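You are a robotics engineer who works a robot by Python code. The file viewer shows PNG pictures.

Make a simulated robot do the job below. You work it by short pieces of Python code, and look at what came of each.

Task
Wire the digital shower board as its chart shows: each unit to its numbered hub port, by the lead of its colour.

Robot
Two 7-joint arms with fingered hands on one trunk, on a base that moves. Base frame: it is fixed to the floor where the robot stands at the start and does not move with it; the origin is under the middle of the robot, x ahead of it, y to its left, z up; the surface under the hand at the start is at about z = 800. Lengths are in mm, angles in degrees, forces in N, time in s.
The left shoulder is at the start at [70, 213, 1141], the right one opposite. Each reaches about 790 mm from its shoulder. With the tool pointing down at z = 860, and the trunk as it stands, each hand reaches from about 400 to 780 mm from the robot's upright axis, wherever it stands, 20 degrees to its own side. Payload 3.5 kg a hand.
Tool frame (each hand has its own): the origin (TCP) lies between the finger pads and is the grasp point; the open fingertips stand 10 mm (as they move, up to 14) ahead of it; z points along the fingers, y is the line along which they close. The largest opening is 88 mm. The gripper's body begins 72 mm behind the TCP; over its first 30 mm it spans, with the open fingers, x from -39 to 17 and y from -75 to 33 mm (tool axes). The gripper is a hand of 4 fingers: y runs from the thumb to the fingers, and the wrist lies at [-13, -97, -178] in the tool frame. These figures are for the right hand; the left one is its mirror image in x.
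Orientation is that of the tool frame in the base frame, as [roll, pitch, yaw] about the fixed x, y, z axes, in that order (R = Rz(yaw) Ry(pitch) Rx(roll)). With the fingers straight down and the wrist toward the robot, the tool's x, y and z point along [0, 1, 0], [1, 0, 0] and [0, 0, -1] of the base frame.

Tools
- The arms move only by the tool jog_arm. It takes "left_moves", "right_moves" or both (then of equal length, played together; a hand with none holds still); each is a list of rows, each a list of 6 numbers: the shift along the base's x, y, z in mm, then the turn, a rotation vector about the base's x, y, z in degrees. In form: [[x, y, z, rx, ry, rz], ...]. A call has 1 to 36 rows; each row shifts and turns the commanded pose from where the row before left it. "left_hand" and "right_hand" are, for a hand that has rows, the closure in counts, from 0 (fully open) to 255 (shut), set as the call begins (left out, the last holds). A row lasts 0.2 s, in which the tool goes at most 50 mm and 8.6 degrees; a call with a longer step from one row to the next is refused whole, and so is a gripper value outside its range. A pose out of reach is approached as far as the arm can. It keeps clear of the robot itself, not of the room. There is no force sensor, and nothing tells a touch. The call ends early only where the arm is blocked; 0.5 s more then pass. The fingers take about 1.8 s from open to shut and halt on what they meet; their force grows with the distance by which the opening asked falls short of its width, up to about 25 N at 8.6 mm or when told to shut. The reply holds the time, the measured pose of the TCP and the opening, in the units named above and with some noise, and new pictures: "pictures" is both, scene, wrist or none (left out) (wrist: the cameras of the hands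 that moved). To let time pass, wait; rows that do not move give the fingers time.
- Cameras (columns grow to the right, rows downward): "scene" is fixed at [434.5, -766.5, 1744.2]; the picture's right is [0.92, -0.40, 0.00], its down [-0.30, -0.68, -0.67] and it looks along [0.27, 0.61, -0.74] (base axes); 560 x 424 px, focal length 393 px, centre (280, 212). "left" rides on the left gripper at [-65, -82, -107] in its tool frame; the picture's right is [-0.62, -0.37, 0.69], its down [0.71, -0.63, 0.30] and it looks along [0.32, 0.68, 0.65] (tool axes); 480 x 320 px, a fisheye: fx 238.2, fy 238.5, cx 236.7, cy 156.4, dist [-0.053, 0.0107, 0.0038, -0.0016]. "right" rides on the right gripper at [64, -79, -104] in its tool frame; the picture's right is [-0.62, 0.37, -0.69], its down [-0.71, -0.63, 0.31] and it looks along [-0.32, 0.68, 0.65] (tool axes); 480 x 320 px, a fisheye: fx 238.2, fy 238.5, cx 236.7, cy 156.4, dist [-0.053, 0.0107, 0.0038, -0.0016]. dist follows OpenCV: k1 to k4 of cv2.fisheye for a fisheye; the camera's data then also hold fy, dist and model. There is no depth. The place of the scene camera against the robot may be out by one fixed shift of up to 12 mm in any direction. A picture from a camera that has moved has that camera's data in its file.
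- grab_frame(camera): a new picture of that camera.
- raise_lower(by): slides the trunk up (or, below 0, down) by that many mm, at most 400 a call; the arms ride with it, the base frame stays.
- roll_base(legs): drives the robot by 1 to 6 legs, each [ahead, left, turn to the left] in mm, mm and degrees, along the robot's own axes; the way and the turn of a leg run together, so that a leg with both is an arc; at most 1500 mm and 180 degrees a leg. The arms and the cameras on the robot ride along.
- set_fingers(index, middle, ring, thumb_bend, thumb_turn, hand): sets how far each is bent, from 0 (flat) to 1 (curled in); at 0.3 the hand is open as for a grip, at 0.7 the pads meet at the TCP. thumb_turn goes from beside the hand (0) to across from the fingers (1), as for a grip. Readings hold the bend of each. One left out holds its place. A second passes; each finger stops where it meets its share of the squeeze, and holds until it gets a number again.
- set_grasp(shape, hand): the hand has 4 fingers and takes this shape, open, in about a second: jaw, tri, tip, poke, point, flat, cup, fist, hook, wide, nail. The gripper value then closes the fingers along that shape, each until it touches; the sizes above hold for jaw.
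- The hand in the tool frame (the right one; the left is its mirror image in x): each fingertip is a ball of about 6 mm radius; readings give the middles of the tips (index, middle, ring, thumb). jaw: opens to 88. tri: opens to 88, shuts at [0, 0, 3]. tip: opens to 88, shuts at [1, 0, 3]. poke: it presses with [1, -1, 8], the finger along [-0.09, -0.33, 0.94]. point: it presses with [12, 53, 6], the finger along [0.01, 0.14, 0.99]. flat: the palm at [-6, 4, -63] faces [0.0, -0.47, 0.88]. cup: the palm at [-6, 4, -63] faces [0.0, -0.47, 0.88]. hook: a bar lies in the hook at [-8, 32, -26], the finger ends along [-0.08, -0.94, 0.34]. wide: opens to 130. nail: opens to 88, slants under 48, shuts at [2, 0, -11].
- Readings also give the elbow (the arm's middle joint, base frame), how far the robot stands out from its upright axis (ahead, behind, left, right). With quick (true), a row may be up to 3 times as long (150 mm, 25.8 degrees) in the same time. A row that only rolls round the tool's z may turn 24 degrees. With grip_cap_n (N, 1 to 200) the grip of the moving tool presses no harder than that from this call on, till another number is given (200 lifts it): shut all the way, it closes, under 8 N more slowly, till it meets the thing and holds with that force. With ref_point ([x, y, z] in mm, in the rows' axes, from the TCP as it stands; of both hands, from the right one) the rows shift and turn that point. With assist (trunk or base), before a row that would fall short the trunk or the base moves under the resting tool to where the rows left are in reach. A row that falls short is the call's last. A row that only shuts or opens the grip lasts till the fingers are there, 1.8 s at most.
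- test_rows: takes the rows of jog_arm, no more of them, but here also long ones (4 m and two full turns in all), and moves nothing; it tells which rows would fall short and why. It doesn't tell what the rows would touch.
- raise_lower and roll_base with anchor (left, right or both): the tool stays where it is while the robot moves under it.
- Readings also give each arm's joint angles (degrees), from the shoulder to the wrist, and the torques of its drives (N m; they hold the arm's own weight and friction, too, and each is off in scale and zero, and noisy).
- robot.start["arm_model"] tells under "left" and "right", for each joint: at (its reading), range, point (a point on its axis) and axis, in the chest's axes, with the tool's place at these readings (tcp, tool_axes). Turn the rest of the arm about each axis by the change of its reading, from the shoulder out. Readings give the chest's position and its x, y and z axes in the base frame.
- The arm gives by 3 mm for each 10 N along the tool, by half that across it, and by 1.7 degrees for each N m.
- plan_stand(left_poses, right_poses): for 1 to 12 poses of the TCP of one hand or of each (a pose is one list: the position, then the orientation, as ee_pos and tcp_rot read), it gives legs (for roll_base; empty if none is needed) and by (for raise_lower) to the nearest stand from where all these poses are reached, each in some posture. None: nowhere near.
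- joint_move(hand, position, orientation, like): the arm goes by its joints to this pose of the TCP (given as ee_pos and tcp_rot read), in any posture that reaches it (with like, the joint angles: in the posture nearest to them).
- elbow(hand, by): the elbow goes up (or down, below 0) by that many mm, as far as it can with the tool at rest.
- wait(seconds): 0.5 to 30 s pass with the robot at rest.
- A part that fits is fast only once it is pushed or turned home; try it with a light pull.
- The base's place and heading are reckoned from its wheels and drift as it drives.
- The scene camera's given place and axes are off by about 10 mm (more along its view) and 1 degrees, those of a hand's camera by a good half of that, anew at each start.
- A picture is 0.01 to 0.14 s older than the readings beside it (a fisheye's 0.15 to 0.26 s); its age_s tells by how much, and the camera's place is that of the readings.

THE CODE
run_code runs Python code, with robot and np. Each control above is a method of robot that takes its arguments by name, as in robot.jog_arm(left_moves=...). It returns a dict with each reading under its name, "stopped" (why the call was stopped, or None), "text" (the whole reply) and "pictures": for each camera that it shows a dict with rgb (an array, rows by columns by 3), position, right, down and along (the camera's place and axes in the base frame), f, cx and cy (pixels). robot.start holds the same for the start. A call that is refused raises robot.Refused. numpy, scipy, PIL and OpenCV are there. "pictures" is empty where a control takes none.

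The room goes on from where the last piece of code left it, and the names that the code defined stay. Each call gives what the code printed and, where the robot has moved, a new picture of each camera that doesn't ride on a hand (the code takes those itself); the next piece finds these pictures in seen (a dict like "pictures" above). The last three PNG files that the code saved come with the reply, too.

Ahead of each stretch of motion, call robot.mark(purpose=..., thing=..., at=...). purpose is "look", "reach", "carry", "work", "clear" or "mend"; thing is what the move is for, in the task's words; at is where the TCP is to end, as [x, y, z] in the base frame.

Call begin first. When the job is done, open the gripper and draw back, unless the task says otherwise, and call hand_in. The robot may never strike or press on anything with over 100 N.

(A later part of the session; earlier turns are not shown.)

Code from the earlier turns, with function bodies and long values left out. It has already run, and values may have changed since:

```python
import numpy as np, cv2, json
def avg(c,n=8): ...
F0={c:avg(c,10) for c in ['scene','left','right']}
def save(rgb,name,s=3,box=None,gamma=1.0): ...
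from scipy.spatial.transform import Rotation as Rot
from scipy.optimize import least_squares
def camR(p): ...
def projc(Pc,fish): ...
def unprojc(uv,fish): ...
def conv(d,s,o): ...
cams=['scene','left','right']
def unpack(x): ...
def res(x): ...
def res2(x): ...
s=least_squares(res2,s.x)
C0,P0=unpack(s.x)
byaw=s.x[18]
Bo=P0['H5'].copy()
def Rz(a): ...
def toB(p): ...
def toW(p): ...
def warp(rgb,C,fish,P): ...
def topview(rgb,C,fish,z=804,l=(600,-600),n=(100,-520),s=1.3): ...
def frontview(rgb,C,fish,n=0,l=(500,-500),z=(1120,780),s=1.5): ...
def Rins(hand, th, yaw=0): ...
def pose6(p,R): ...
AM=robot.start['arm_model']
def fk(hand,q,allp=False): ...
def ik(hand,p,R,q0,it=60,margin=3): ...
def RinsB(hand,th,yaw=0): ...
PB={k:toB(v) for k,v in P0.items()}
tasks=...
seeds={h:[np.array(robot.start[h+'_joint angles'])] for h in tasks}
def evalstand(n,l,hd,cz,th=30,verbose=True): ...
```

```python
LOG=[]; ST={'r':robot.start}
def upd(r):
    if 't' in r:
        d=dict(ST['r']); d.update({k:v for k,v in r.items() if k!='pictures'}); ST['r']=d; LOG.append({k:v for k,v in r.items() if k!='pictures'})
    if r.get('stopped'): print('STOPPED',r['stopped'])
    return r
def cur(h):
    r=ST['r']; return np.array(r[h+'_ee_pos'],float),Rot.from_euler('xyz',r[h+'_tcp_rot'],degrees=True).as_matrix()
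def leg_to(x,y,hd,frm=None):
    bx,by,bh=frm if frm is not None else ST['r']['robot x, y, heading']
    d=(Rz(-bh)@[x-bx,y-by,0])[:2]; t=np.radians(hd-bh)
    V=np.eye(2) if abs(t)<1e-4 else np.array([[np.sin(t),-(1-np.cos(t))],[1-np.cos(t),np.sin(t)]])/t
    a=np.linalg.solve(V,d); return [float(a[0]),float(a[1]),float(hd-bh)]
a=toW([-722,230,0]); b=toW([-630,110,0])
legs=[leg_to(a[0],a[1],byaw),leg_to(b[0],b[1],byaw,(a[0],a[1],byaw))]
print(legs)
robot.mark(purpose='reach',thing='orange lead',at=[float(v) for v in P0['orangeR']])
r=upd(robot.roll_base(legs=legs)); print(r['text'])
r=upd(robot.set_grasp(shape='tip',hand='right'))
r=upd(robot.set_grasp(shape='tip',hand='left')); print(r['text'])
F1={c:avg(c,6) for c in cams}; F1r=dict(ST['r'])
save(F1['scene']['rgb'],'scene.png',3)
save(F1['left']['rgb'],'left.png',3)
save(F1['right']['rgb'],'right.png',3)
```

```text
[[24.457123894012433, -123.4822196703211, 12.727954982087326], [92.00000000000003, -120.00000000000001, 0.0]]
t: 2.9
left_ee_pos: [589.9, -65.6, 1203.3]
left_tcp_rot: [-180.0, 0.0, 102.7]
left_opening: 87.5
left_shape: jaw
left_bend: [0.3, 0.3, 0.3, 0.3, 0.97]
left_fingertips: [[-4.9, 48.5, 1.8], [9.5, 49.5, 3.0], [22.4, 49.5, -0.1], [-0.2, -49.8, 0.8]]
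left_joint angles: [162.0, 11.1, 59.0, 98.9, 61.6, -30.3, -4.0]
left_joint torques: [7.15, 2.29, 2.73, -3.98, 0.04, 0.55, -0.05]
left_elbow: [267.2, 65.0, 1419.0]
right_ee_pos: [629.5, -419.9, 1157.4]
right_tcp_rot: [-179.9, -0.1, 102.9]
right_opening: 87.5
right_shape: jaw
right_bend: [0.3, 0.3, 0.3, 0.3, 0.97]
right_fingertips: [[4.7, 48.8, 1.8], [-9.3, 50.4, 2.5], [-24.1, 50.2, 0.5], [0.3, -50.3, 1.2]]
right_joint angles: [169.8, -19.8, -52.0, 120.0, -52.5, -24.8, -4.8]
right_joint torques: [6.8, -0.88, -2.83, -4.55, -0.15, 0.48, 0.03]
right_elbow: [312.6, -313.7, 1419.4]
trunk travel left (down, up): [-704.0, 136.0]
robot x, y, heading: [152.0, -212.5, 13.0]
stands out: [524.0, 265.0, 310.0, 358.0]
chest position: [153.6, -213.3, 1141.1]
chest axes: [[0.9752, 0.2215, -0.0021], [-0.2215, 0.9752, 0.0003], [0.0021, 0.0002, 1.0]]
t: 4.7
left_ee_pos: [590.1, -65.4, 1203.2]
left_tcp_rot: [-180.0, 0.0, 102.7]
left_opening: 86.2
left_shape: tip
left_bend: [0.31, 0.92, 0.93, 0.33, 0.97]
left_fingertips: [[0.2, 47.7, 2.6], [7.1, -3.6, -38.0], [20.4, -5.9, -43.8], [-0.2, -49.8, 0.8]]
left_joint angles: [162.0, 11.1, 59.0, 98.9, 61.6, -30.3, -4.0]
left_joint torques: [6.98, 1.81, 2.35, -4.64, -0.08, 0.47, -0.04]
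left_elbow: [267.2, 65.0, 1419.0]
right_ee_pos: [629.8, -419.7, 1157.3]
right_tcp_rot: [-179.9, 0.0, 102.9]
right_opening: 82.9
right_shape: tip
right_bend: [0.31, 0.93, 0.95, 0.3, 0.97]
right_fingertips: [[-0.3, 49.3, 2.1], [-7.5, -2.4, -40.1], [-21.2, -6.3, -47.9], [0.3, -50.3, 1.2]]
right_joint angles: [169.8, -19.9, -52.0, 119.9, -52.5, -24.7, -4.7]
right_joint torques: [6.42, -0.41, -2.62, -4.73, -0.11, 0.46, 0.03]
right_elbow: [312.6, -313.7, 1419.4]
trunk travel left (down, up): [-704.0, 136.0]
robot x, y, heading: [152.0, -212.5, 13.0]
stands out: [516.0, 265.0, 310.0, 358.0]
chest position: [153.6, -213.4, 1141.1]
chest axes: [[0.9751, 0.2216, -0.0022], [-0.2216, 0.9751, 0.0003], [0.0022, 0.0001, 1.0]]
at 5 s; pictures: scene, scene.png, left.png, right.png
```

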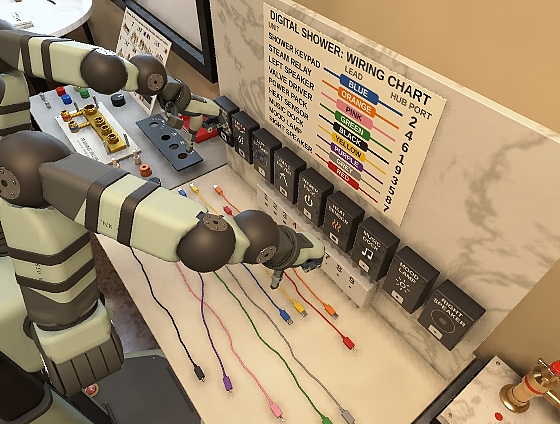

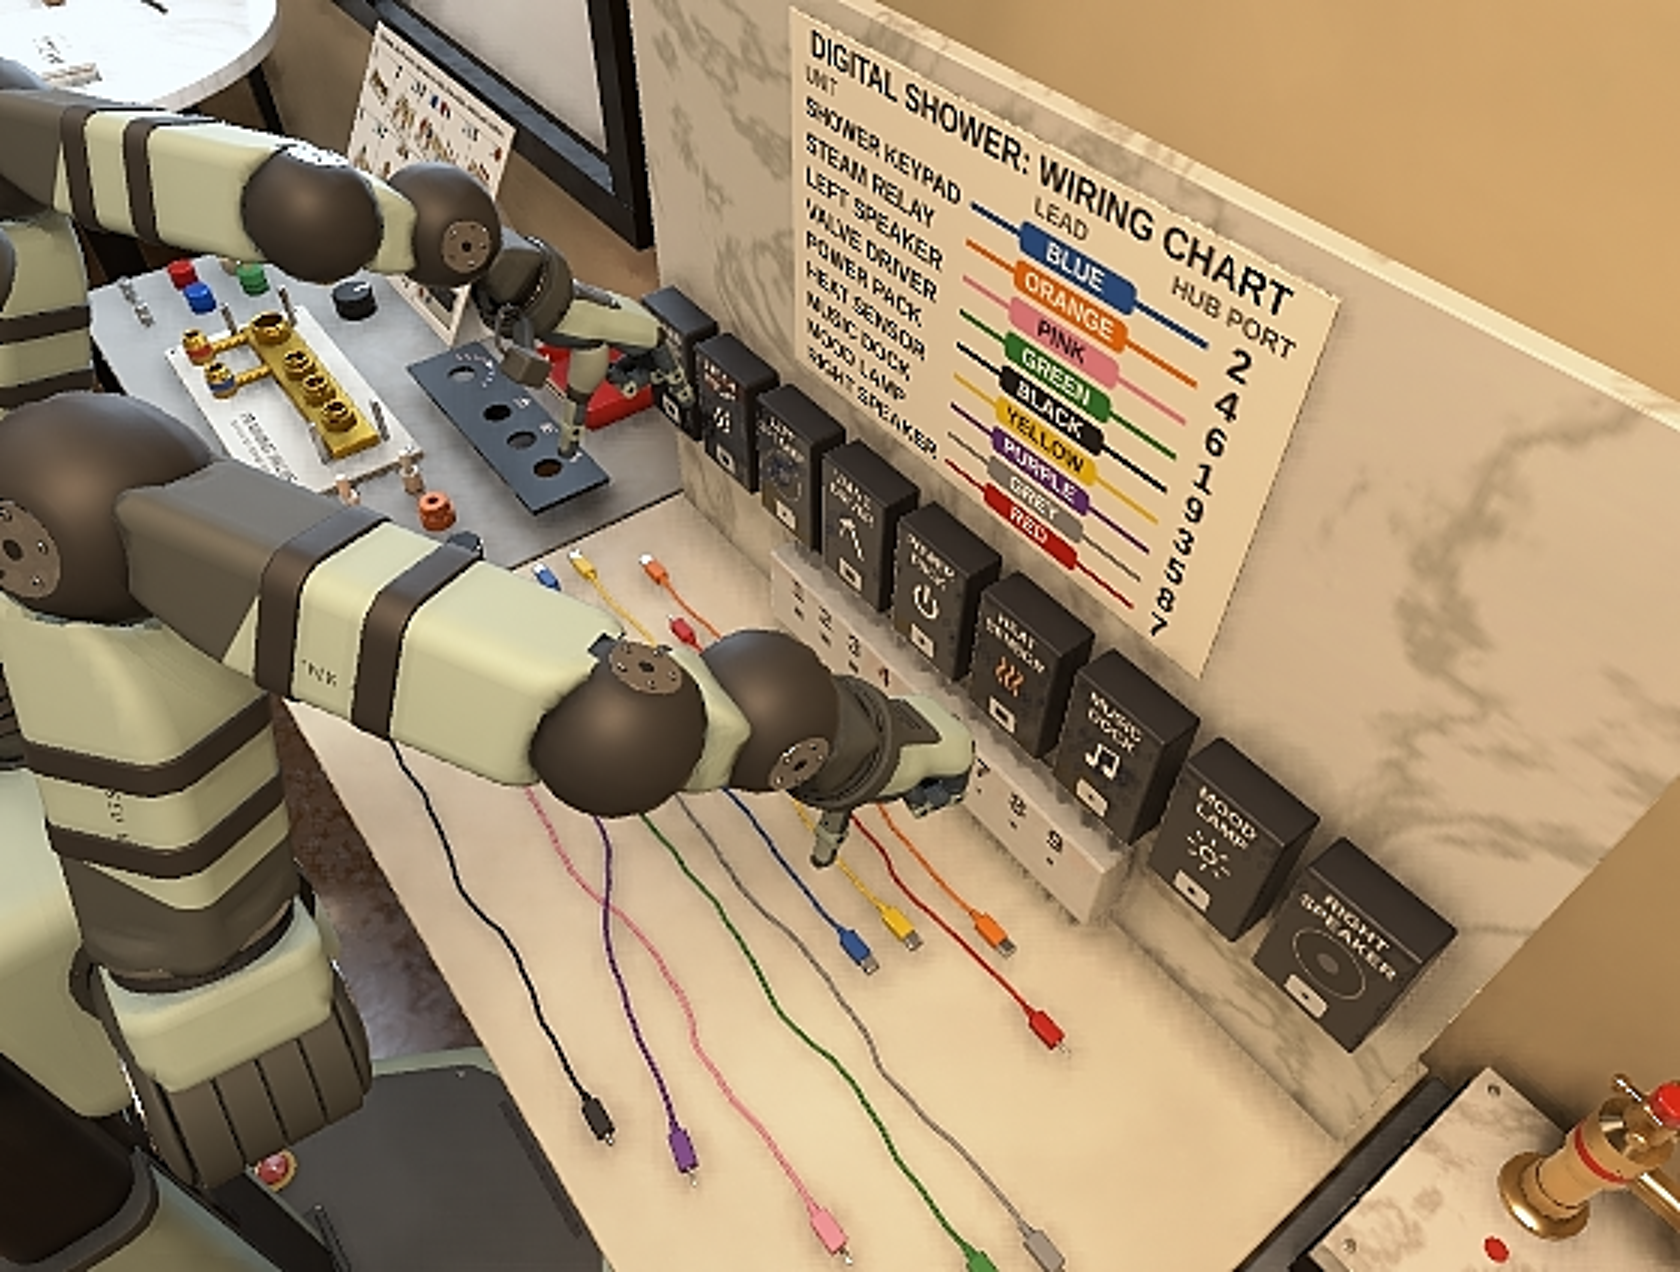

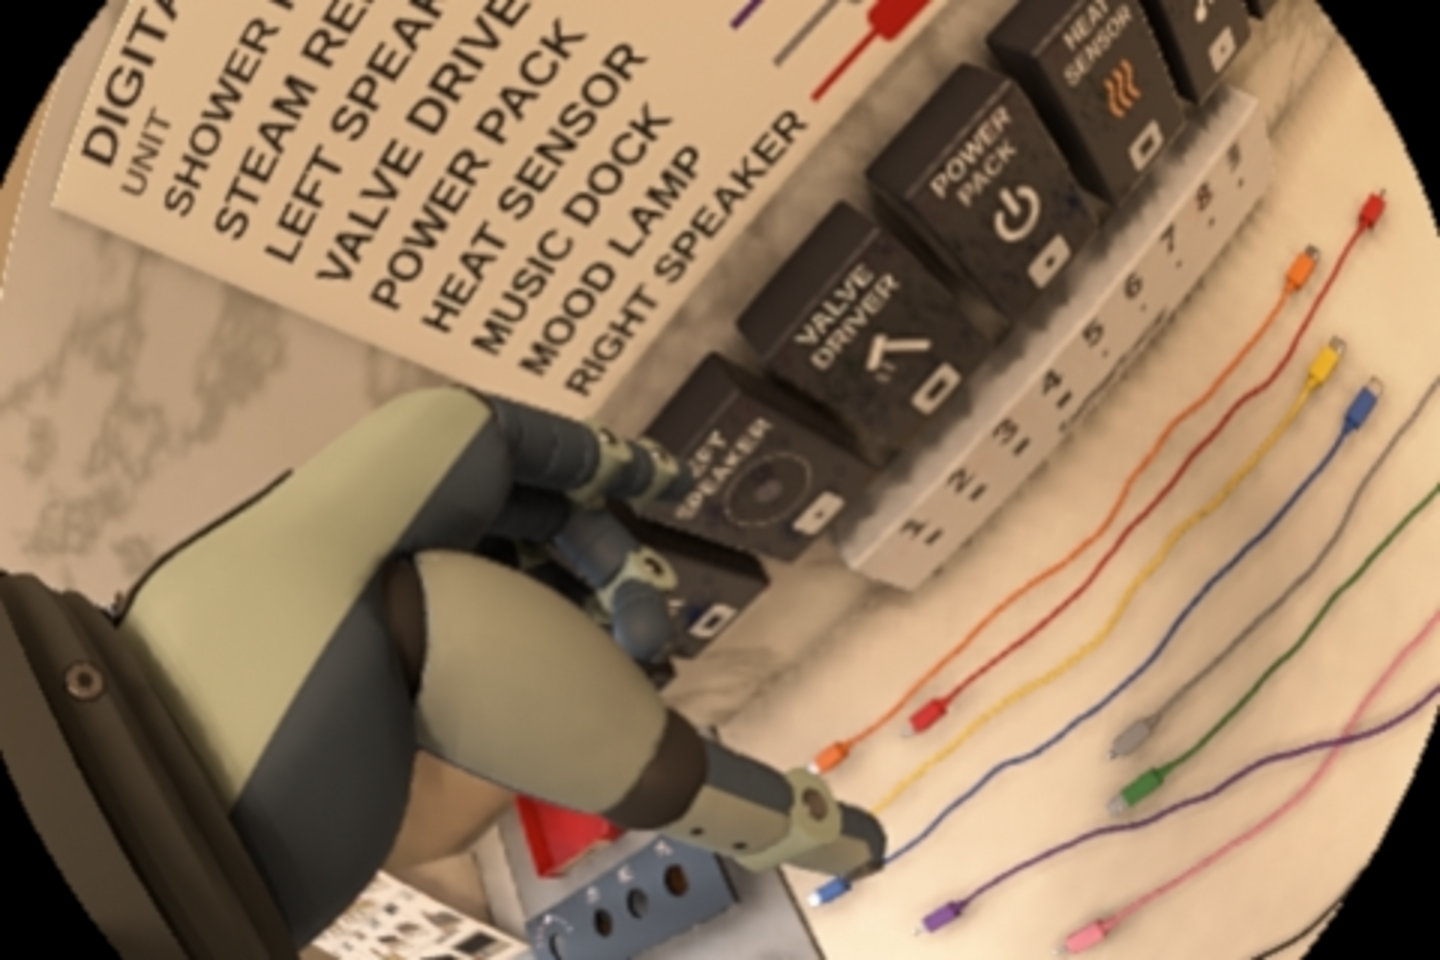

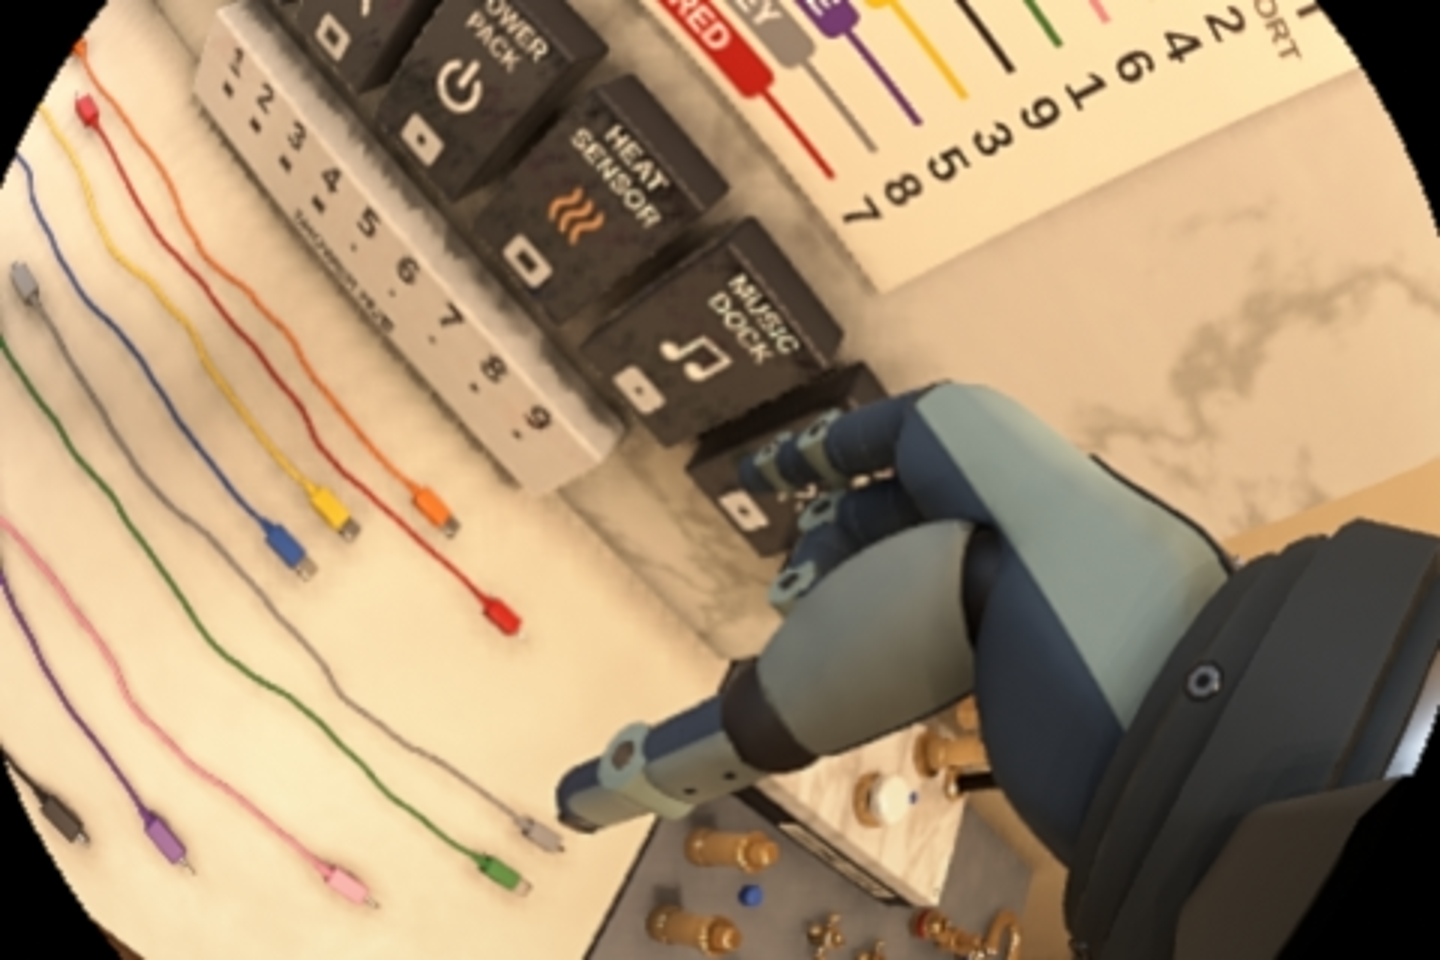

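```python
from scipy.spatial.transform import Slerp
CMD={h:cur(h) for h in ['left','right']}
def mkrows(h,wps,v=42,w=7.5,blend=30,start=None,minrows=2,ease=True):
    """smooth rows through waypoints [(p,R),...] from the commanded pose"""
    pts=[start if start is not None else CMD[h]]+[(np.array(p,float),R) for p,R in wps]
    Ps=[];Rs=[]
    for (p0,R0),(p1,R1) in zip(pts[:-1],pts[1:]):
        rv=Rot.from_matrix(R1@R0.T).as_rotvec()
        c=max(np.linalg.norm(p1-p0),np.degrees(np.linalg.norm(rv))*v/w,1e-3)
        n=max(int(c*2),2)
        for t in np.arange(n)/n:
            Ps.append(p0+(p1-p0)*t);Rs.append(Rot.from_rotvec(rv*t).as_matrix()@R0)
    Ps.append(pts[-1][0]);Rs.append(pts[-1][1]);Ps=np.array(Ps);Rs=np.array(Rs)
    if len(pts)>2 and blend>0:
        k=int(blend*2);N=len(Ps);P2=Ps.copy();R2=Rs.copy()
        for i in range(N):
            kk=min(k,i,N-1-i)
            P2[i]=Ps[i-kk:i+kk+1].mean(0);u,_,vt=np.linalg.svd(Rs[i-kk:i+kk+1].mean(0));R2[i]=u@vt
        Ps,Rs=P2,R2
    rr=Rot.from_matrix(Rs)
    c=np.maximum(np.linalg.norm(np.diff(Ps,axis=0),axis=1)/v,np.degrees((rr[1:]*rr[:-1].inv()).magnitude())/w)+1e-9
    S=np.r_[0,np.cumsum(c)];tot=S[-1]
    n=max(minrows,int(np.ceil(tot)))
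    while True:
        sp=np.minimum(1,np.minimum((np.arange(n)+1)/2.2,(n-np.arange(n))/2.8)) if ease else np.ones(n)
        if sp.sum()>=tot: break
        n+=1
    ss=np.minimum(np.r_[0,np.cumsum(sp)]/sp.sum()*tot,tot)
    Pq=np.array([np.interp(ss,S,Ps[:,j]) for j in range(3)]).T;Rq=Slerp(S,rr)(ss)
    return [[float(x) for x in np.r_[Pq[i+1]-Pq[i],np.degrees((Rq[i+1]*Rq[i].inv()).as_rotvec())]] for i in range(n)]
def applyrows(pose,rows):
    p,R=pose;p=p.copy()
    for r in rows:
        p=p+r[:3];R=Rot.from_rotvec(np.radians(r[3:])).as_matrix()@R
    return p,R
def perr(h):
    p,R=cur(h);return np.r_[p-CMD[h][0],np.degrees(Rot.from_matrix(R@CMD[h][1].T).as_rotvec())]
def jog(rows,grip=None,**kw):
    n=max(len(v) for v in rows.values());a={}
    for h,v in rows.items():
        a[h+'_moves']=v+[[0.]*6]*(n-len(v))
    for h,g in (grip or {}).items(): a[h+'_hand']=int(g)
    r=upd(robot.jog_arm(**a,**kw))
    for h,v in rows.items():
        CMD[h]=applyrows(CMD[h],v)
        print('t',r['t'],h,'err',perr(h),'open',r[h+'_opening'],'q',r[h+'_joint angles'],'chest z',r['chest position'][2])
    return r
def test(rows):
    r=robot.test_rows(**{h+'_moves':v for h,v in rows.items()});print(r['text']);return r
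TH=38
Rg=Rins('right',TH,-90)
pg=toW(PB['orangeR']+[0,5,4]);pa=toW(PB['orangeR']+[-15,15,70])
rows=mkrows('right',[(pa,Rg)]);print(len(rows))
test({'right':rows+mkrows('right',[(pg,Rg)],start=(pa,Rg))})
pH=toW([-60,45,867]);RH=Rins('right',TH,0)
test({'right':rows+mkrows('right',[(pg,Rg),(pa,Rg),(pH,RH),(toW([-15,45,867]),RH)],start=(pa,Rg),blend=0)[:36-len(rows)]})
```

```text
10
right hand would fall short: row 1, 2, 3, 4, 5, 6, 7, 8, 9 (row 1: the arm would meet the robot's body; short by 8.0 mm and 1.0 degrees; another posture of the arm reaches the last pose; with assist the robot looks for a place from which the rows are in reach)
right fingertips at the last pose, as now bent (base frame): [[824.0, -354.0, 807.0], [769.0, -346.0, 844.0], [767.0, -353.0, 858.0], [727.0, -375.0, 807.0]]
right hand would fall short: row 1, 2, 3, 4, 5, 6, 7, 8, 9 (row 1: the arm would meet the robot's body; short by 8.0 mm and 1.0 degrees; another posture of the arm reaches the last pose; with assist the robot looks for a place from which the rows are in reach)
right fingertips at the last pose, as now bent (base frame): [[757.0, -96.0, 867.0], [749.0, -151.0, 904.0], [756.0, -153.0, 918.0], [778.0, -193.0, 867.0]]
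at 5 s; pictures: scene
```

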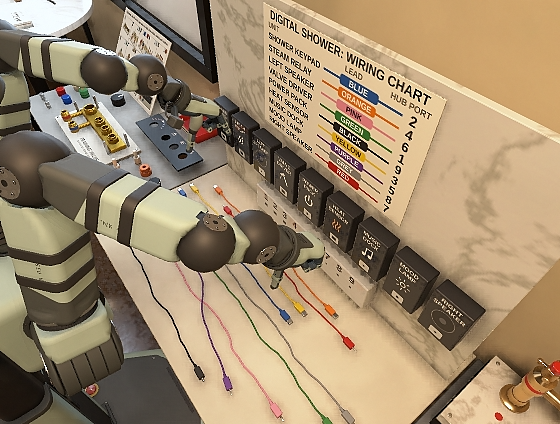

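```python
p0,R0=CMD['right'];print(toB(p0))
def Rmix(R0,R1,t): return Rot.from_rotvec(Rot.from_matrix(R1@R0.T).as_rotvec()*t).as_matrix()@R0
def short(r): return r['text'].split('\n')[0][:330]
for mid,t in [([-150,-200,1020],0.0),([-150,-230,1020],0.2),([-130,-240,980],0.3),([-110,-200,950],0.2)]:
    rows=mkrows('right',[(toW(mid),Rmix(R0,Rg,t)),(pa,Rg)],blend=60)
    r=robot.test_rows(right_moves=rows+mkrows('right',[(pg,Rg)],start=(pa,Rg)));print(mid,t,len(rows),short(r))
print(r.keys())
def chestT():
    r=ST['r'];return np.array(r['chest position']),np.array(r['chest axes']).T
def ikW(h,p,R,q0=None):
    c,A=chestT();return ik(h,A.T@(p-c),A.T@R,q0 if q0 is not None else ST['r'][h+'_joint angles'])
for q0 in [None,[115,-10,0,90,20,10,0],[100,20,-40,90,-20,10,0],[60,30,-80,90,-60,10,0]]:
    print(ikW('right',pg,Rg,q0))
```

```text
[-209.9  -192.55 1157.3 ]
[-150, -200, 1020] 0.0 10 right hand would fall short: row 7 (row 7: the arm would meet the robot's body; short by 30.0 mm and 7.0 degrees; another posture of the arm reaches the last pose; with assist the robot looks for a place from which the rows are in reach)
[-150, -230, 1020] 0.2 10 every row is in reach
[-130, -240, 980] 0.3 10 every row is in reach
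[-110, -200, 950] 0.2 11 right hand would fall short: row 9 (row 9: the arm would meet the robot's body; short by 12.0 mm and 4.0 degrees; another posture of the arm reaches the last pose; with assist the robot looks for a place from which the rows are in reach)
dict_keys(['stopped', 'text', 'right hand would fall short', 'right fingertips at the last pose, as now bent (base frame)', 'pictures'])
(array([108.03, -19.93, -10.28,  90.53,  26.82,  11.15,   5.59]), np.float64(0.01045826483596917))
(array([108.7 , -15.59,  -4.64,  90.11,  31.43,  12.84,   1.45]), np.float64(0.24772585560833224))
(array([108.04, -20.  , -10.31,  90.61,  26.83,  11.18,   5.7 ]), np.float64(0.29333775831147124))
(array([108.06, -19.89, -10.19,  90.57,  26.9 ,  11.2 ,   5.54]), np.float64(0.1657655263293192))
at 5 s; pictures: scene
```

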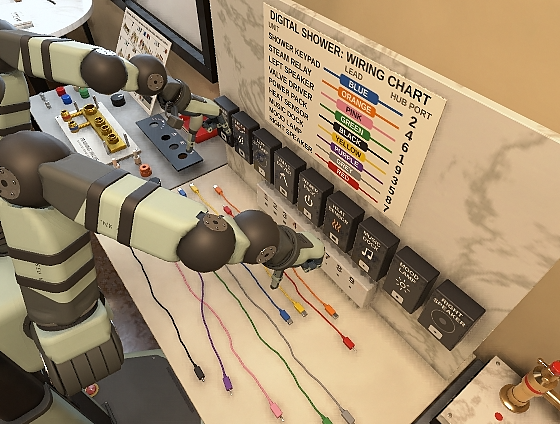

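```python
def family(h,p,R,j2s=range(-20,100,15),pr=True):
    c,A=chestT();pc=A.T@(p-c);Rc=A.T@R;lo,hi=np.array(AM[h]['range']).T;out=[]
    sg=1 if h=='left' else -1
    for j2 in j2s:
        for q0 in ([115,j2,0,90,0,10,0],[70,j2,sg*70,90,sg*30,10,-sg*60],[120,j2,-sg*40,90,-sg*40,10,0]):
            def f(x):
                q=np.r_[x[0],j2,x[1:]];P,Rq=fk(h,q);return np.r_[P-pc,200*Rot.from_matrix(Rq@Rc.T).as_rotvec()]
            ii=[0,2,3,4,5,6]
            s=least_squares(f,np.array(q0,float)[ii],bounds=(lo[ii],hi[ii]),max_nfev=40)
            q=np.r_[s.x[0],j2,s.x[1:]]
            if np.linalg.norm(s.fun)<1 and not any(np.abs(q-o).max()<3 for o in out):
                out.append(q)
                if pr: print(q.round(),'margin',np.minimum(q-lo,hi-q).min().round(),'elbow',toB(A@fk(h,q,True)[2][3]+c).round())
    return out
print('grasp');f1=family('right',pg,Rg)
print('H4');f2=family('right',toW([-20,45,867]),RH)
```

```text
grasp
[108. -20. -10.  91.  27.  11.   6.] margin 3.0 elbow [-287.   -3. 1200.]
[109.  -5.   9.  89.  42.  18.  -9.] margin 18.0 elbow [-274.  -69. 1207.]
[104.  10.  29.  86.  56.  28. -23.] margin 28.0 elbow [-271. -136. 1189.]
[ 92.  25.  58.  83.  68.  45. -41.] margin 16.0 elbow [-283. -201. 1136.]
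H4
[111. -20. -29.  82. -58.  21. -75.] margin 3.0 elbow [-289.  -11. 1219.]
[115.  -5.  -6.  85. -42.   9. -90.] margin 18.0 elbow [-283.  -76. 1242.]
[ 114.   10.   14.   87.  -24.    2. -105.] margin 33.0 elbow [-284. -143. 1236.]
[ 107.   25.   39.   89.   -3.   -1. -122.] margin 48.0 elbow [-291. -207. 1199.]
at 5 s; pictures: none, as the robot has not moved
```

```python
pa=toW(PB['orangeR']+[-45,10,110])
qa,e=ikW('right',pa,Rg,[108,10,29,90,56,28,-23]);print(qa,e)
q0=np.array(ST['r']['right_joint angles']);c,A=chestT()
for t in np.linspace(0,1,11):
    P,R,pts,_=fk('right',q0+(qa-q0)*t,True);print(round(t,1),toB(A@P+c),toB(A@(P+R@[0,55,3])+c),toB(A@pts[5]+c))
```

```text
[123.28  14.36  33.05 108.02  66.13  24.1  -15.69] 0.017379024538033496
0.0 [-211.42 -191.48 1159.95] [-156.41 -191.35 1157.05] [-308.59 -204.33 1337.61]
0.1 [-182.38 -200.4  1116.14] [-127.58 -202.15 1110.82] [-271.71 -200.93 1298.32]
0.2 [-159.24 -205.18 1072.74] [-104.69 -208.2  1065.73] [-242.29 -192.85 1257.46]
0.3 [-141.31 -205.89 1031.86] [ -86.94 -209.63 1023.87] [-220.15 -180.71 1217.12]
0.4 [-127.79 -202.93  995.22] [ -73.49 -206.9   986.88] [-204.74 -165.36 1179.17]
0.5 [-117.84 -197.01  964.14] [ -63.49 -200.83  956.01] [-195.19 -147.78 1145.14]
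0.6 [-110.7  -189.15  939.57] [ -56.23 -192.57  932.13] [-190.42 -129.06 1116.22]
0.7 [-105.74 -180.66  922.12] [ -51.11 -183.56  915.71] [-189.28 -110.41 1093.16]
0.8 [-102.42 -173.01  911.98] [ -47.63 -175.41  906.86] [-190.57  -93.03 1076.3 ]
0.9 [-100.37 -167.72  908.99] [ -45.45 -169.74  905.26] [-193.2   -78.1  1065.58]
1.0 [ -99.36 -166.16  912.66] [ -44.36 -168.    910.29] [-196.26  -66.7  1060.59]
at 5 s; pictures: none, as the robot has not moved
```

```python
def jmove(h,p,R,like):
    ps=pose6(p,R)
    r=upd(robot.joint_move(hand=h,position=ps[:3],orientation=ps[3:],like=[float(v) for v in like]))
    CMD[h]=(np.array(p,float),R)
    print('t',r['t'],h,'err',perr(h),'q',r[h+'_joint angles'],'chest z',r['chest position'][2]);return r
robot.mark(purpose='reach',thing='orange lead, right plug',at=[float(v) for v in pg])
r=jmove('right',pa,Rg,qa)
F2={'right':avg('right',6)};F2r=dict(ST['r'])
save(F2['right']['rgb'],'right.png',3)
print({k:v for k,v in F2['right'].items() if k!='rgb'})
for nm,F,rr in [('0',F0,robot.start),('1',F1,F1r),('2',F2,F2r)]:
    for h in F:
        if h=='scene':continue
        R=Rot.from_euler('xyz',rr[h+'_tcp_rot'],degrees=True).as_matrix()
        print(nm,h,R.T@(F[h]['position']-rr[h+'_ee_pos']),Rot.from_matrix(R.T@camR(F[h])).as_euler('xyz',degrees=True))
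ps=[robot.grab_frame(camera='right')['pictures']['right'] for i in range(3)]
for p in ps: print(p['position'],np.array(p['along'])*100)
```

```text
t 8.6 right err [ 0.36 -1.08 -0.35  0.05  0.25 -0.01] q [123.9, 14.5, 33.0, 108.8, 66.3, 23.8, -15.3] chest z 1139.9
{'position': array([ 631.5, -273.9,  955.4]), 'right': array([0.38, 0.02, 0.93]), 'down': array([-0.45, -0.87,  0.2 ]), 'along': array([ 0.81, -0.49, -0.32]), 'f': 238.2, 'cx': 236.7, 'cy': 156.4, 'fy': 238.5, 'dist': array([-0.05,  0.01,  0.  , -0.  ]), 'model': 'fisheye', 'age_s': 0.217, 'std': np.float64(5.837816018441368)}
0 left [ -64.77  -82.3  -107.67] [  25.06  -43.83 -149.2 ]
0 right [  63.22  -78.   -104.41] [ 24.97  43.65 149.3 ]
1 left [ -68.5   -82.68 -108.3 ] [  24.65  -43.89 -149.11]
1 right [  65.19  -76.97 -104.07] [ 24.97  43.74 149.34]
2 right [  65.79  -77.36 -105.43] [ 24.85  43.84 149.22]
[ 631.5 -273.9  955.4] [ 80.87 -49.38 -31.97]
[ 631.5 -273.9  955.4] [ 80.87 -49.38 -31.97]
[ 631.5 -273.9  955.4] [ 80.87 -49.38 -31.97]
at 9 s; pictures: scene, right.png
```

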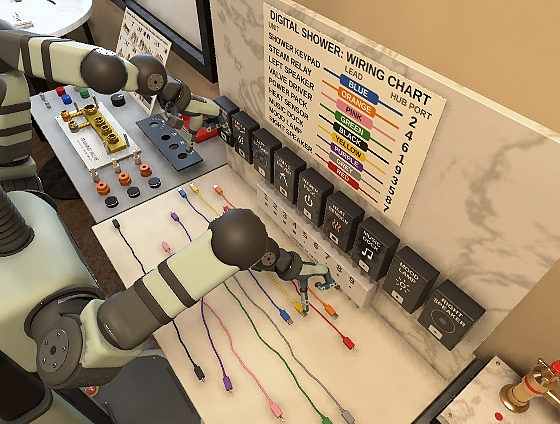

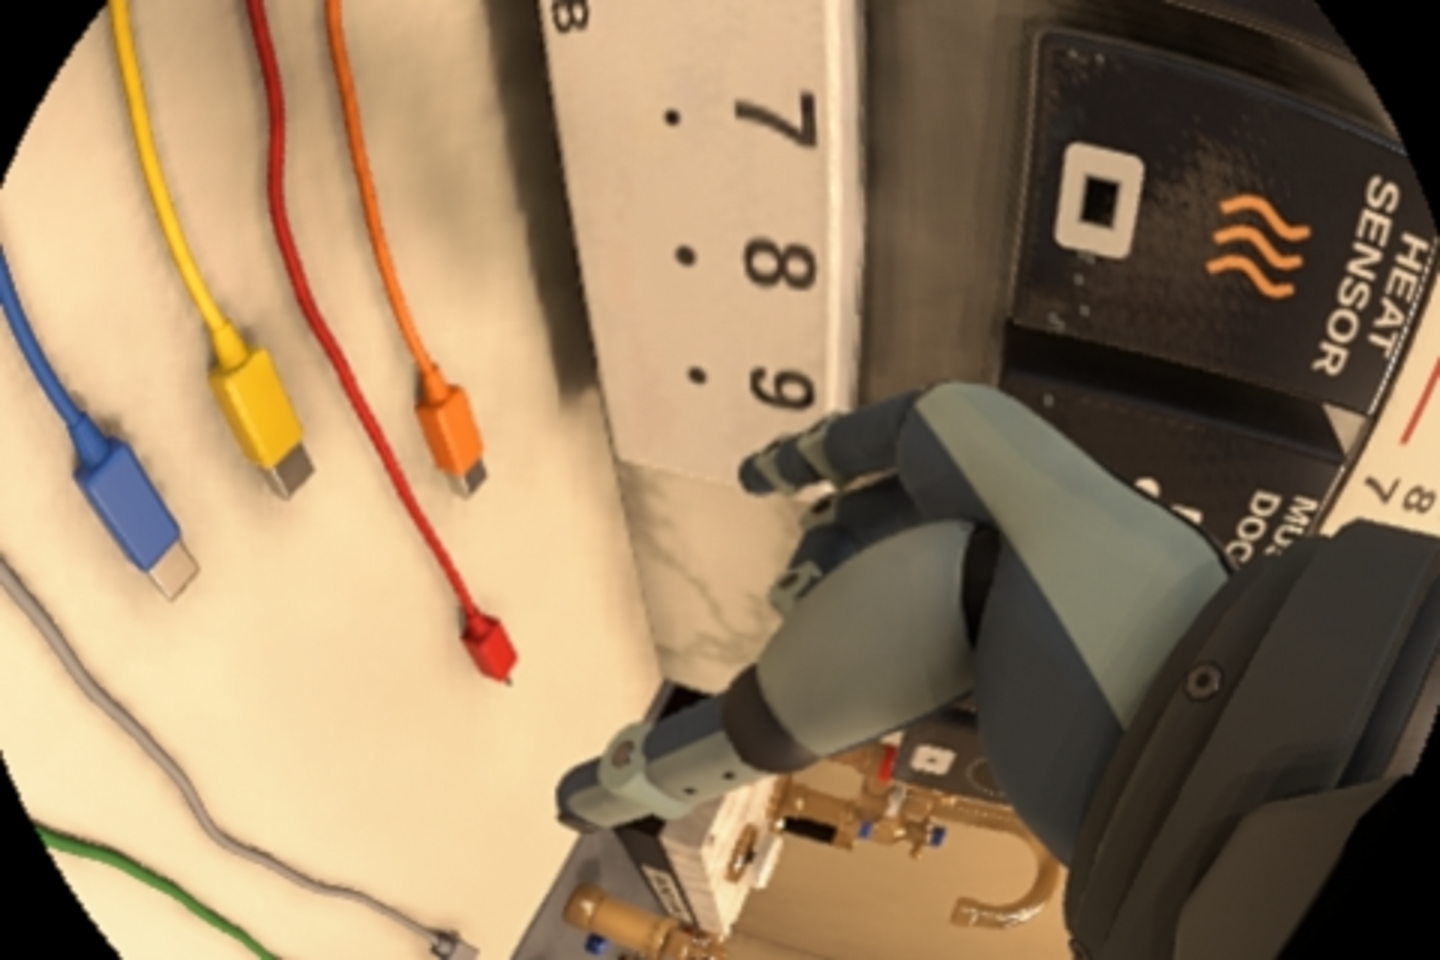

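```python
def tile(ims,cols):
    h=max(i.shape[0] for i in ims);w=max(i.shape[1] for i in ims);rows=(len(ims)+cols-1)//cols
    o=np.zeros((rows*(h+4),cols*(w+4),3),np.float32)
    for k,i in enumerate(ims): o[(k//cols)*(h+4):(k//cols)*(h+4)+i.shape[0],(k%cols)*(w+4):(k%cols)*(w+4)+i.shape[1]]=i
    return o
def crop(rgb,c,r=30,s=10):
    x,y=int(c[0]),int(c[1]);X,Y=np.meshgrid((np.arange(2*r*s)+.5)/s+x-r-.5,(np.arange(2*r*s)+.5)/s+y-r-.5)
    return cv2.remap(np.asarray(rgb,np.float32),X.astype(np.float32),Y.astype(np.float32),cv2.INTER_CUBIC)
F2['right']=avg('right',16)
im=F2['right']['rgb']
save(tile([crop(im,(45,172),35),crop(im,(87,137),35),crop(im,(150,145),35),255*(np.clip(crop(im,(367,67),35),0,255)/255)**0.6],2),'a.png',1)
save(tile([crop(im,(163,215),20,16),crop(im,(228,85),20,16)],2),'b.png',1)
```

```text
at 9 s; pictures: a.png, b.png
```

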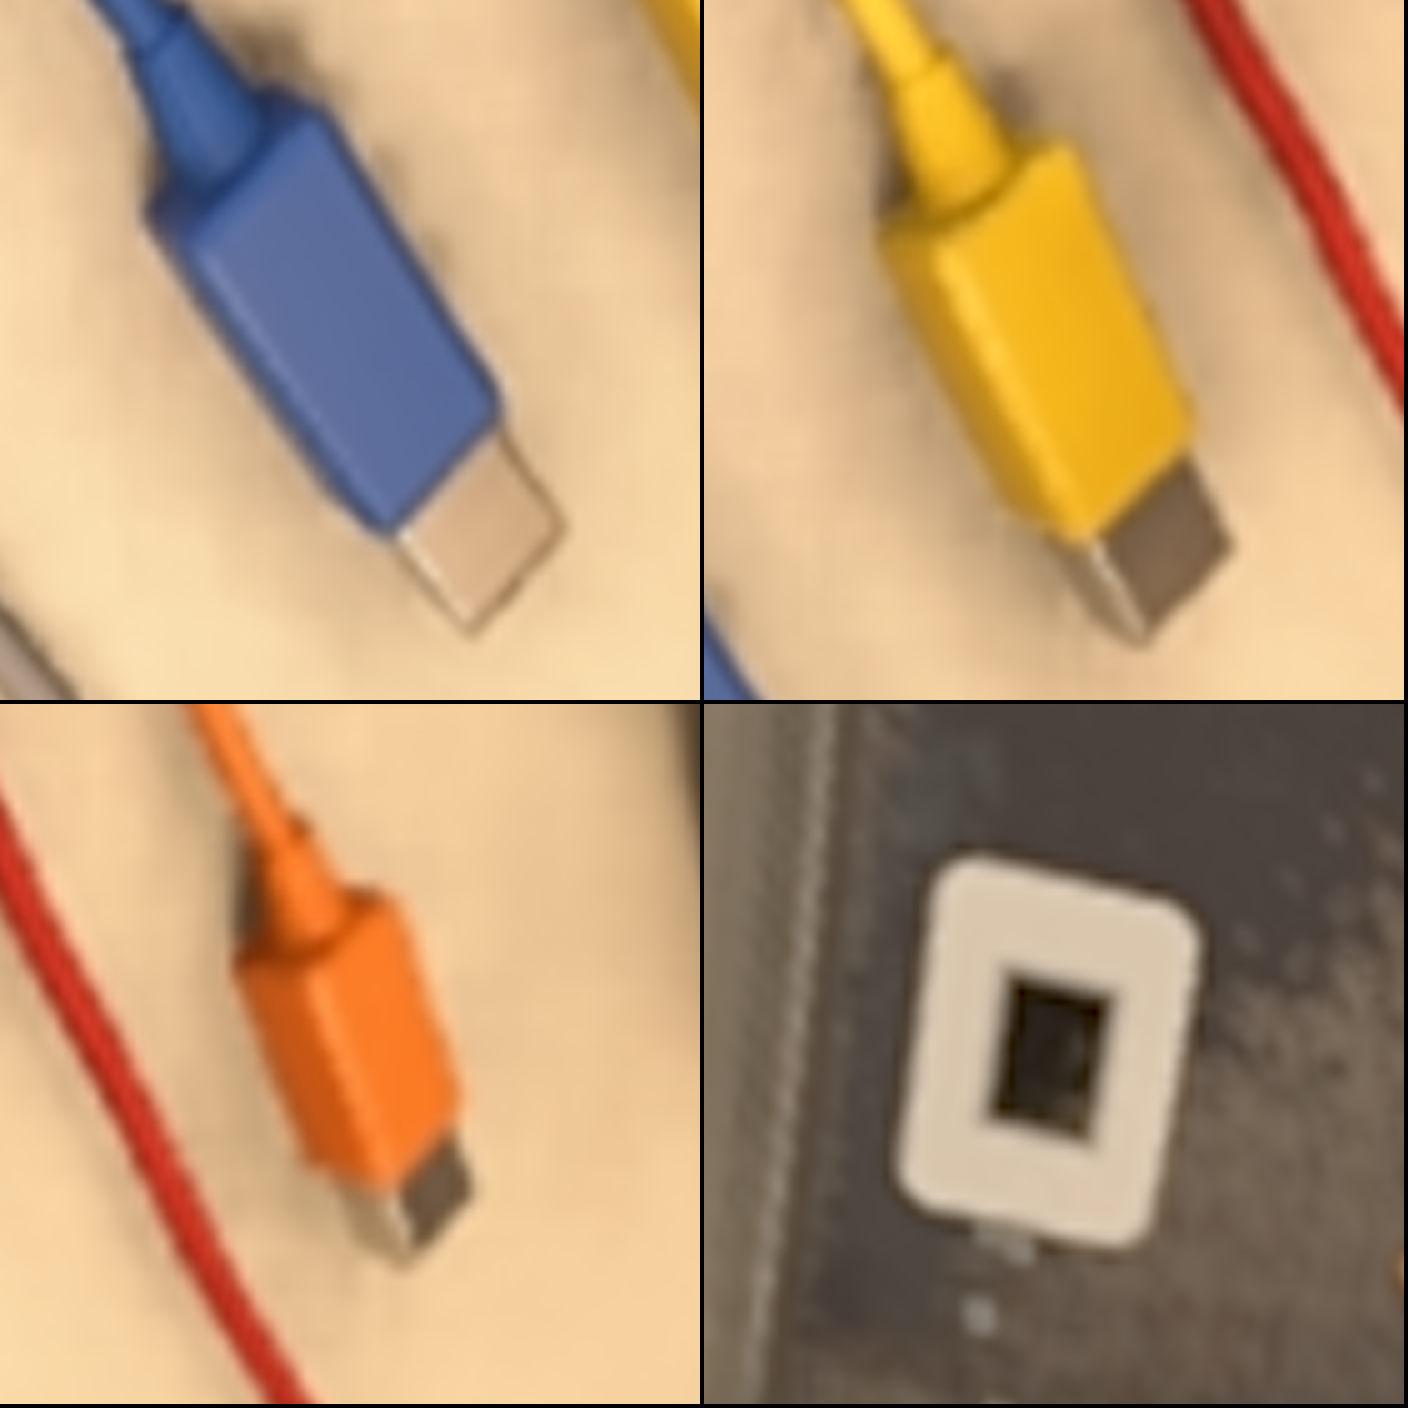

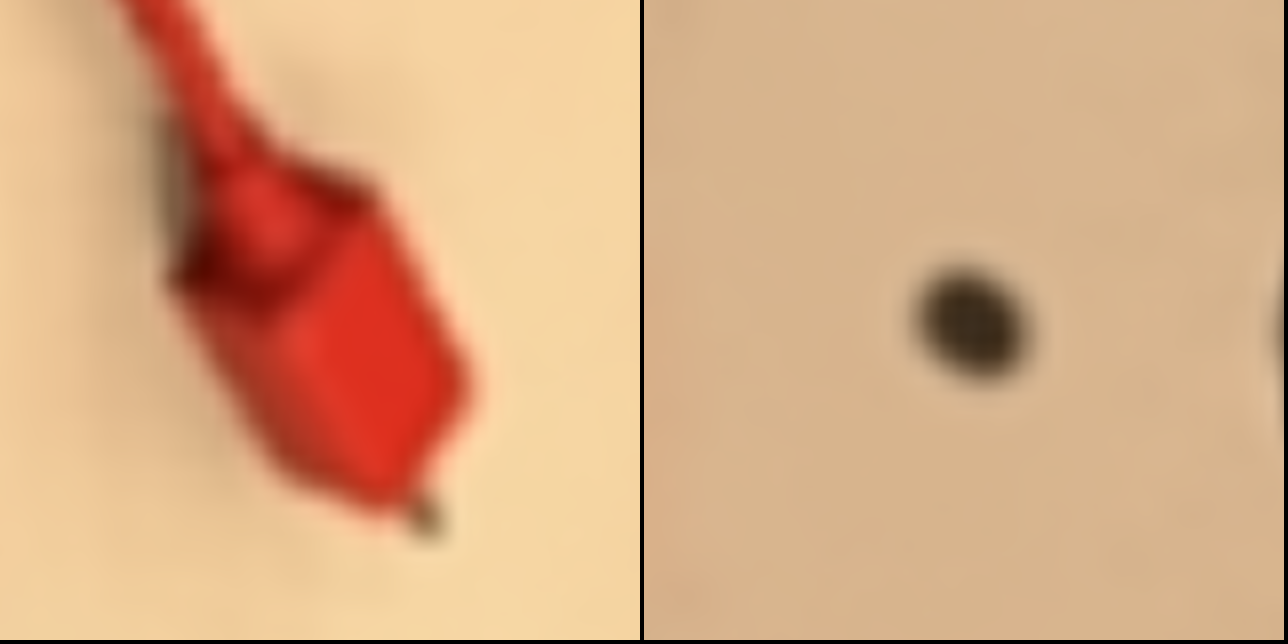

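```python
from scipy import ndimage as ndi
ZH=866.7;ZU=983.9
LM={}
for i in range(9):
    LM['H%d'%(i+1)]=np.array([0,180-45*i,ZH]);LM['D%d'%(i+1)]=np.array([0,180-45*i,ZH+30.]);LM['U%d'%(i+1)]=np.array([0,400-100*i,ZU])
USB={'H1','H2','H3','H4','U1','U2','U4','U6'}
def pj(C,P,fish=True): return projc((np.asarray(P,float)-C[0])@C[1],fish)
def rays(C,uv,fish=True): return unprojc(uv,fish)@C[1].T
def hit(C,uv,ax,val,fish=True):
    d=rays(C,uv,fish);t=(val-C[0][ax])/d[...,ax];return C[0]+d*t[...,None]
def fpatch(rgb,C,c,hw,hh,s=4,fish=True):
    L,Z=np.meshgrid(c[1]+hw-(np.arange(int(2*hw*s))+.5)/s,c[2]+hh-(np.arange(int(2*hh*s))+.5)/s)
    P=np.stack([0*L+c[0],L,Z],-1);return warp(rgb,C,fish,P),P
def inview(C,P,fish=True,m=6):
    Pc=(np.asarray(P,float)-C[0])@C[1];uv=projc(Pc,fish)
    if not fish: return Pc[2]>0 and m<uv[0]<560-m and m<uv[1]<424-m
    return Pc[2]>0 and m<uv[0]<480-m and m<uv[1]<320-m and np.hypot(uv[0]-237.2,uv[1]-156.9)<246-m
def findlm(rgb,C,k,fish=True,srch=6,c=None):
    c=(LM[k] if c is None else c).copy()
    if not inview(C,c,fish): return None
    s=4
    if k[0]=='D': hw,hh=12,15
    elif k in USB: hw,hh=11.5,8
    else: hw,hh=7.5,7.5
    # coarse: darkest blob against its surround
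    im,P=fpatch(rgb,C,c,hw+srch,hh+srch,s,fish);g=im.mean(2)
    a,b=(7,10) if k[0]=='D' else ((6.5,3.5) if k in USB else (2.2,2.2))
    sc=cv2.blur(g,(int(2*hw*s)|1,int(2*hh*s)|1))-cv2.blur(g,(int(2*a*s)|1,int(2*b*s)|1))
    y0,x0=int(hh*s),int(hw*s);sub=sc[y0:-y0,x0:-x0];j,i=np.unravel_index(np.argmax(sub),sub.shape)
    c=P[j+y0,i+x0]
    for it in range(3):
        im,P=fpatch(rgb,C,c,hw,hh,s,fish);g=im.mean(2)
        ring=np.ones(g.shape,bool);ring[3:-3,3:-3]=False
        Y,X=np.indices(g.shape);A=np.stack([0*X+1,X,Y],-1).astype(float)
        bg=A@np.linalg.lstsq(A[ring],g[ring],rcond=None)[0]
        if bg.min()<40: return None
        d=1-g/bg;mx=np.percentile(d,99)
        w=np.clip((d/mx-0.2)/0.4,0,1)
        if w.sum()<1: return None
        c=(P*w[...,None]).sum((0,1))/w.sum()
    rs=np.abs(d[ring]).max()
    return dict(P=c,uv=pj(C,c,fish),con=mx,ring=rs,area=w.sum()/s/s,ok=(rs<0.45*mx and mx>0.2 and rs<0.3))
HEn={}
for h in ['left','right']:
    R=Rot.from_euler('xyz',robot.start[h+'_tcp_rot'],degrees=True).as_matrix()
    HEn[h]=(R.T@(F0[h]['position']-robot.start[h+'_ee_pos']),R.T@camR(F0[h]))
def rpose(rr,h): return np.array(rr[h+'_ee_pos'],float),Rot.from_euler('xyz',rr[h+'_tcp_rot'],degrees=True).as_matrix()
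def C_B(C): return toB(C[0]),Rz(-byaw)@C[1]
HE={}
for h in ['left','right']:
    p,R=rpose(robot.start,h);HE[h]=(R.T@(C0[h][0]-p),R.T@C0[h][1])
def camB(h,pose): return C_B((pose[0]+pose[1]@HE[h][0],pose[1]@HE[h][1]))
FR=[]
for st,F,rr in [(0,F0,robot.start),(1,F1,F1r),(1,F2,F2r)]:
    for h in ['left','right']:
        if h in F: FR.append(dict(h=h,st=st,rgb=F[h]['rgb'],pose=rpose(rr,h),given=(F[h]['position'],camR(F[h])),C=camB(h,rpose(rr,h)),obs={},q=rr[h+'_joint angles']))
ims=[]
for f in FR:
    im,P=fpatch(f['rgb'],f['C'],np.array([0,0,925.]),450,105,1.6)
    for k in LM:
        o=findlm(f['rgb'],f['C'],k,srch=8)
        if o:
            cv2.circle(im,(int((450-o['P'][1])*1.6),int((1030-o['P'][2])*1.6)),2,(0,255,0) if o['ok'] else (255,0,0),-1)
            if o['ok']: f['obs'][k]=o['uv']
            if f is FR[-1]: print(k,o['P']-LM[k],round(o['con'],2),round(o['ring'],2),round(o['area'],1))
    ims.append(im)
save(tile(ims,1),'a.png',1)
```

```text
U6 [0.   0.46 4.57] 0.97 0.02 128.7
H7 [0.   0.95 1.52] 0.84 0.02 19.2
D7 [0.   1.01 5.41] 0.77 0.3 161.6
U7 [ 0.    8.04 10.16] 0.04 0.04 60.6
H8 [0.   0.28 1.41] 0.75 0.01 39.1
D8 [0.   0.64 2.14] 0.74 0.06 244.0
H9 [ 0.   -0.28  1.27] 0.77 0.01 37.9
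D9 [ 0.   -0.52  2.74] 0.8 0.57 233.9
U9 [ 0.   -3.94  3.32] 0.42 0.03 37.5
at 9 s; pictures: a.png
```

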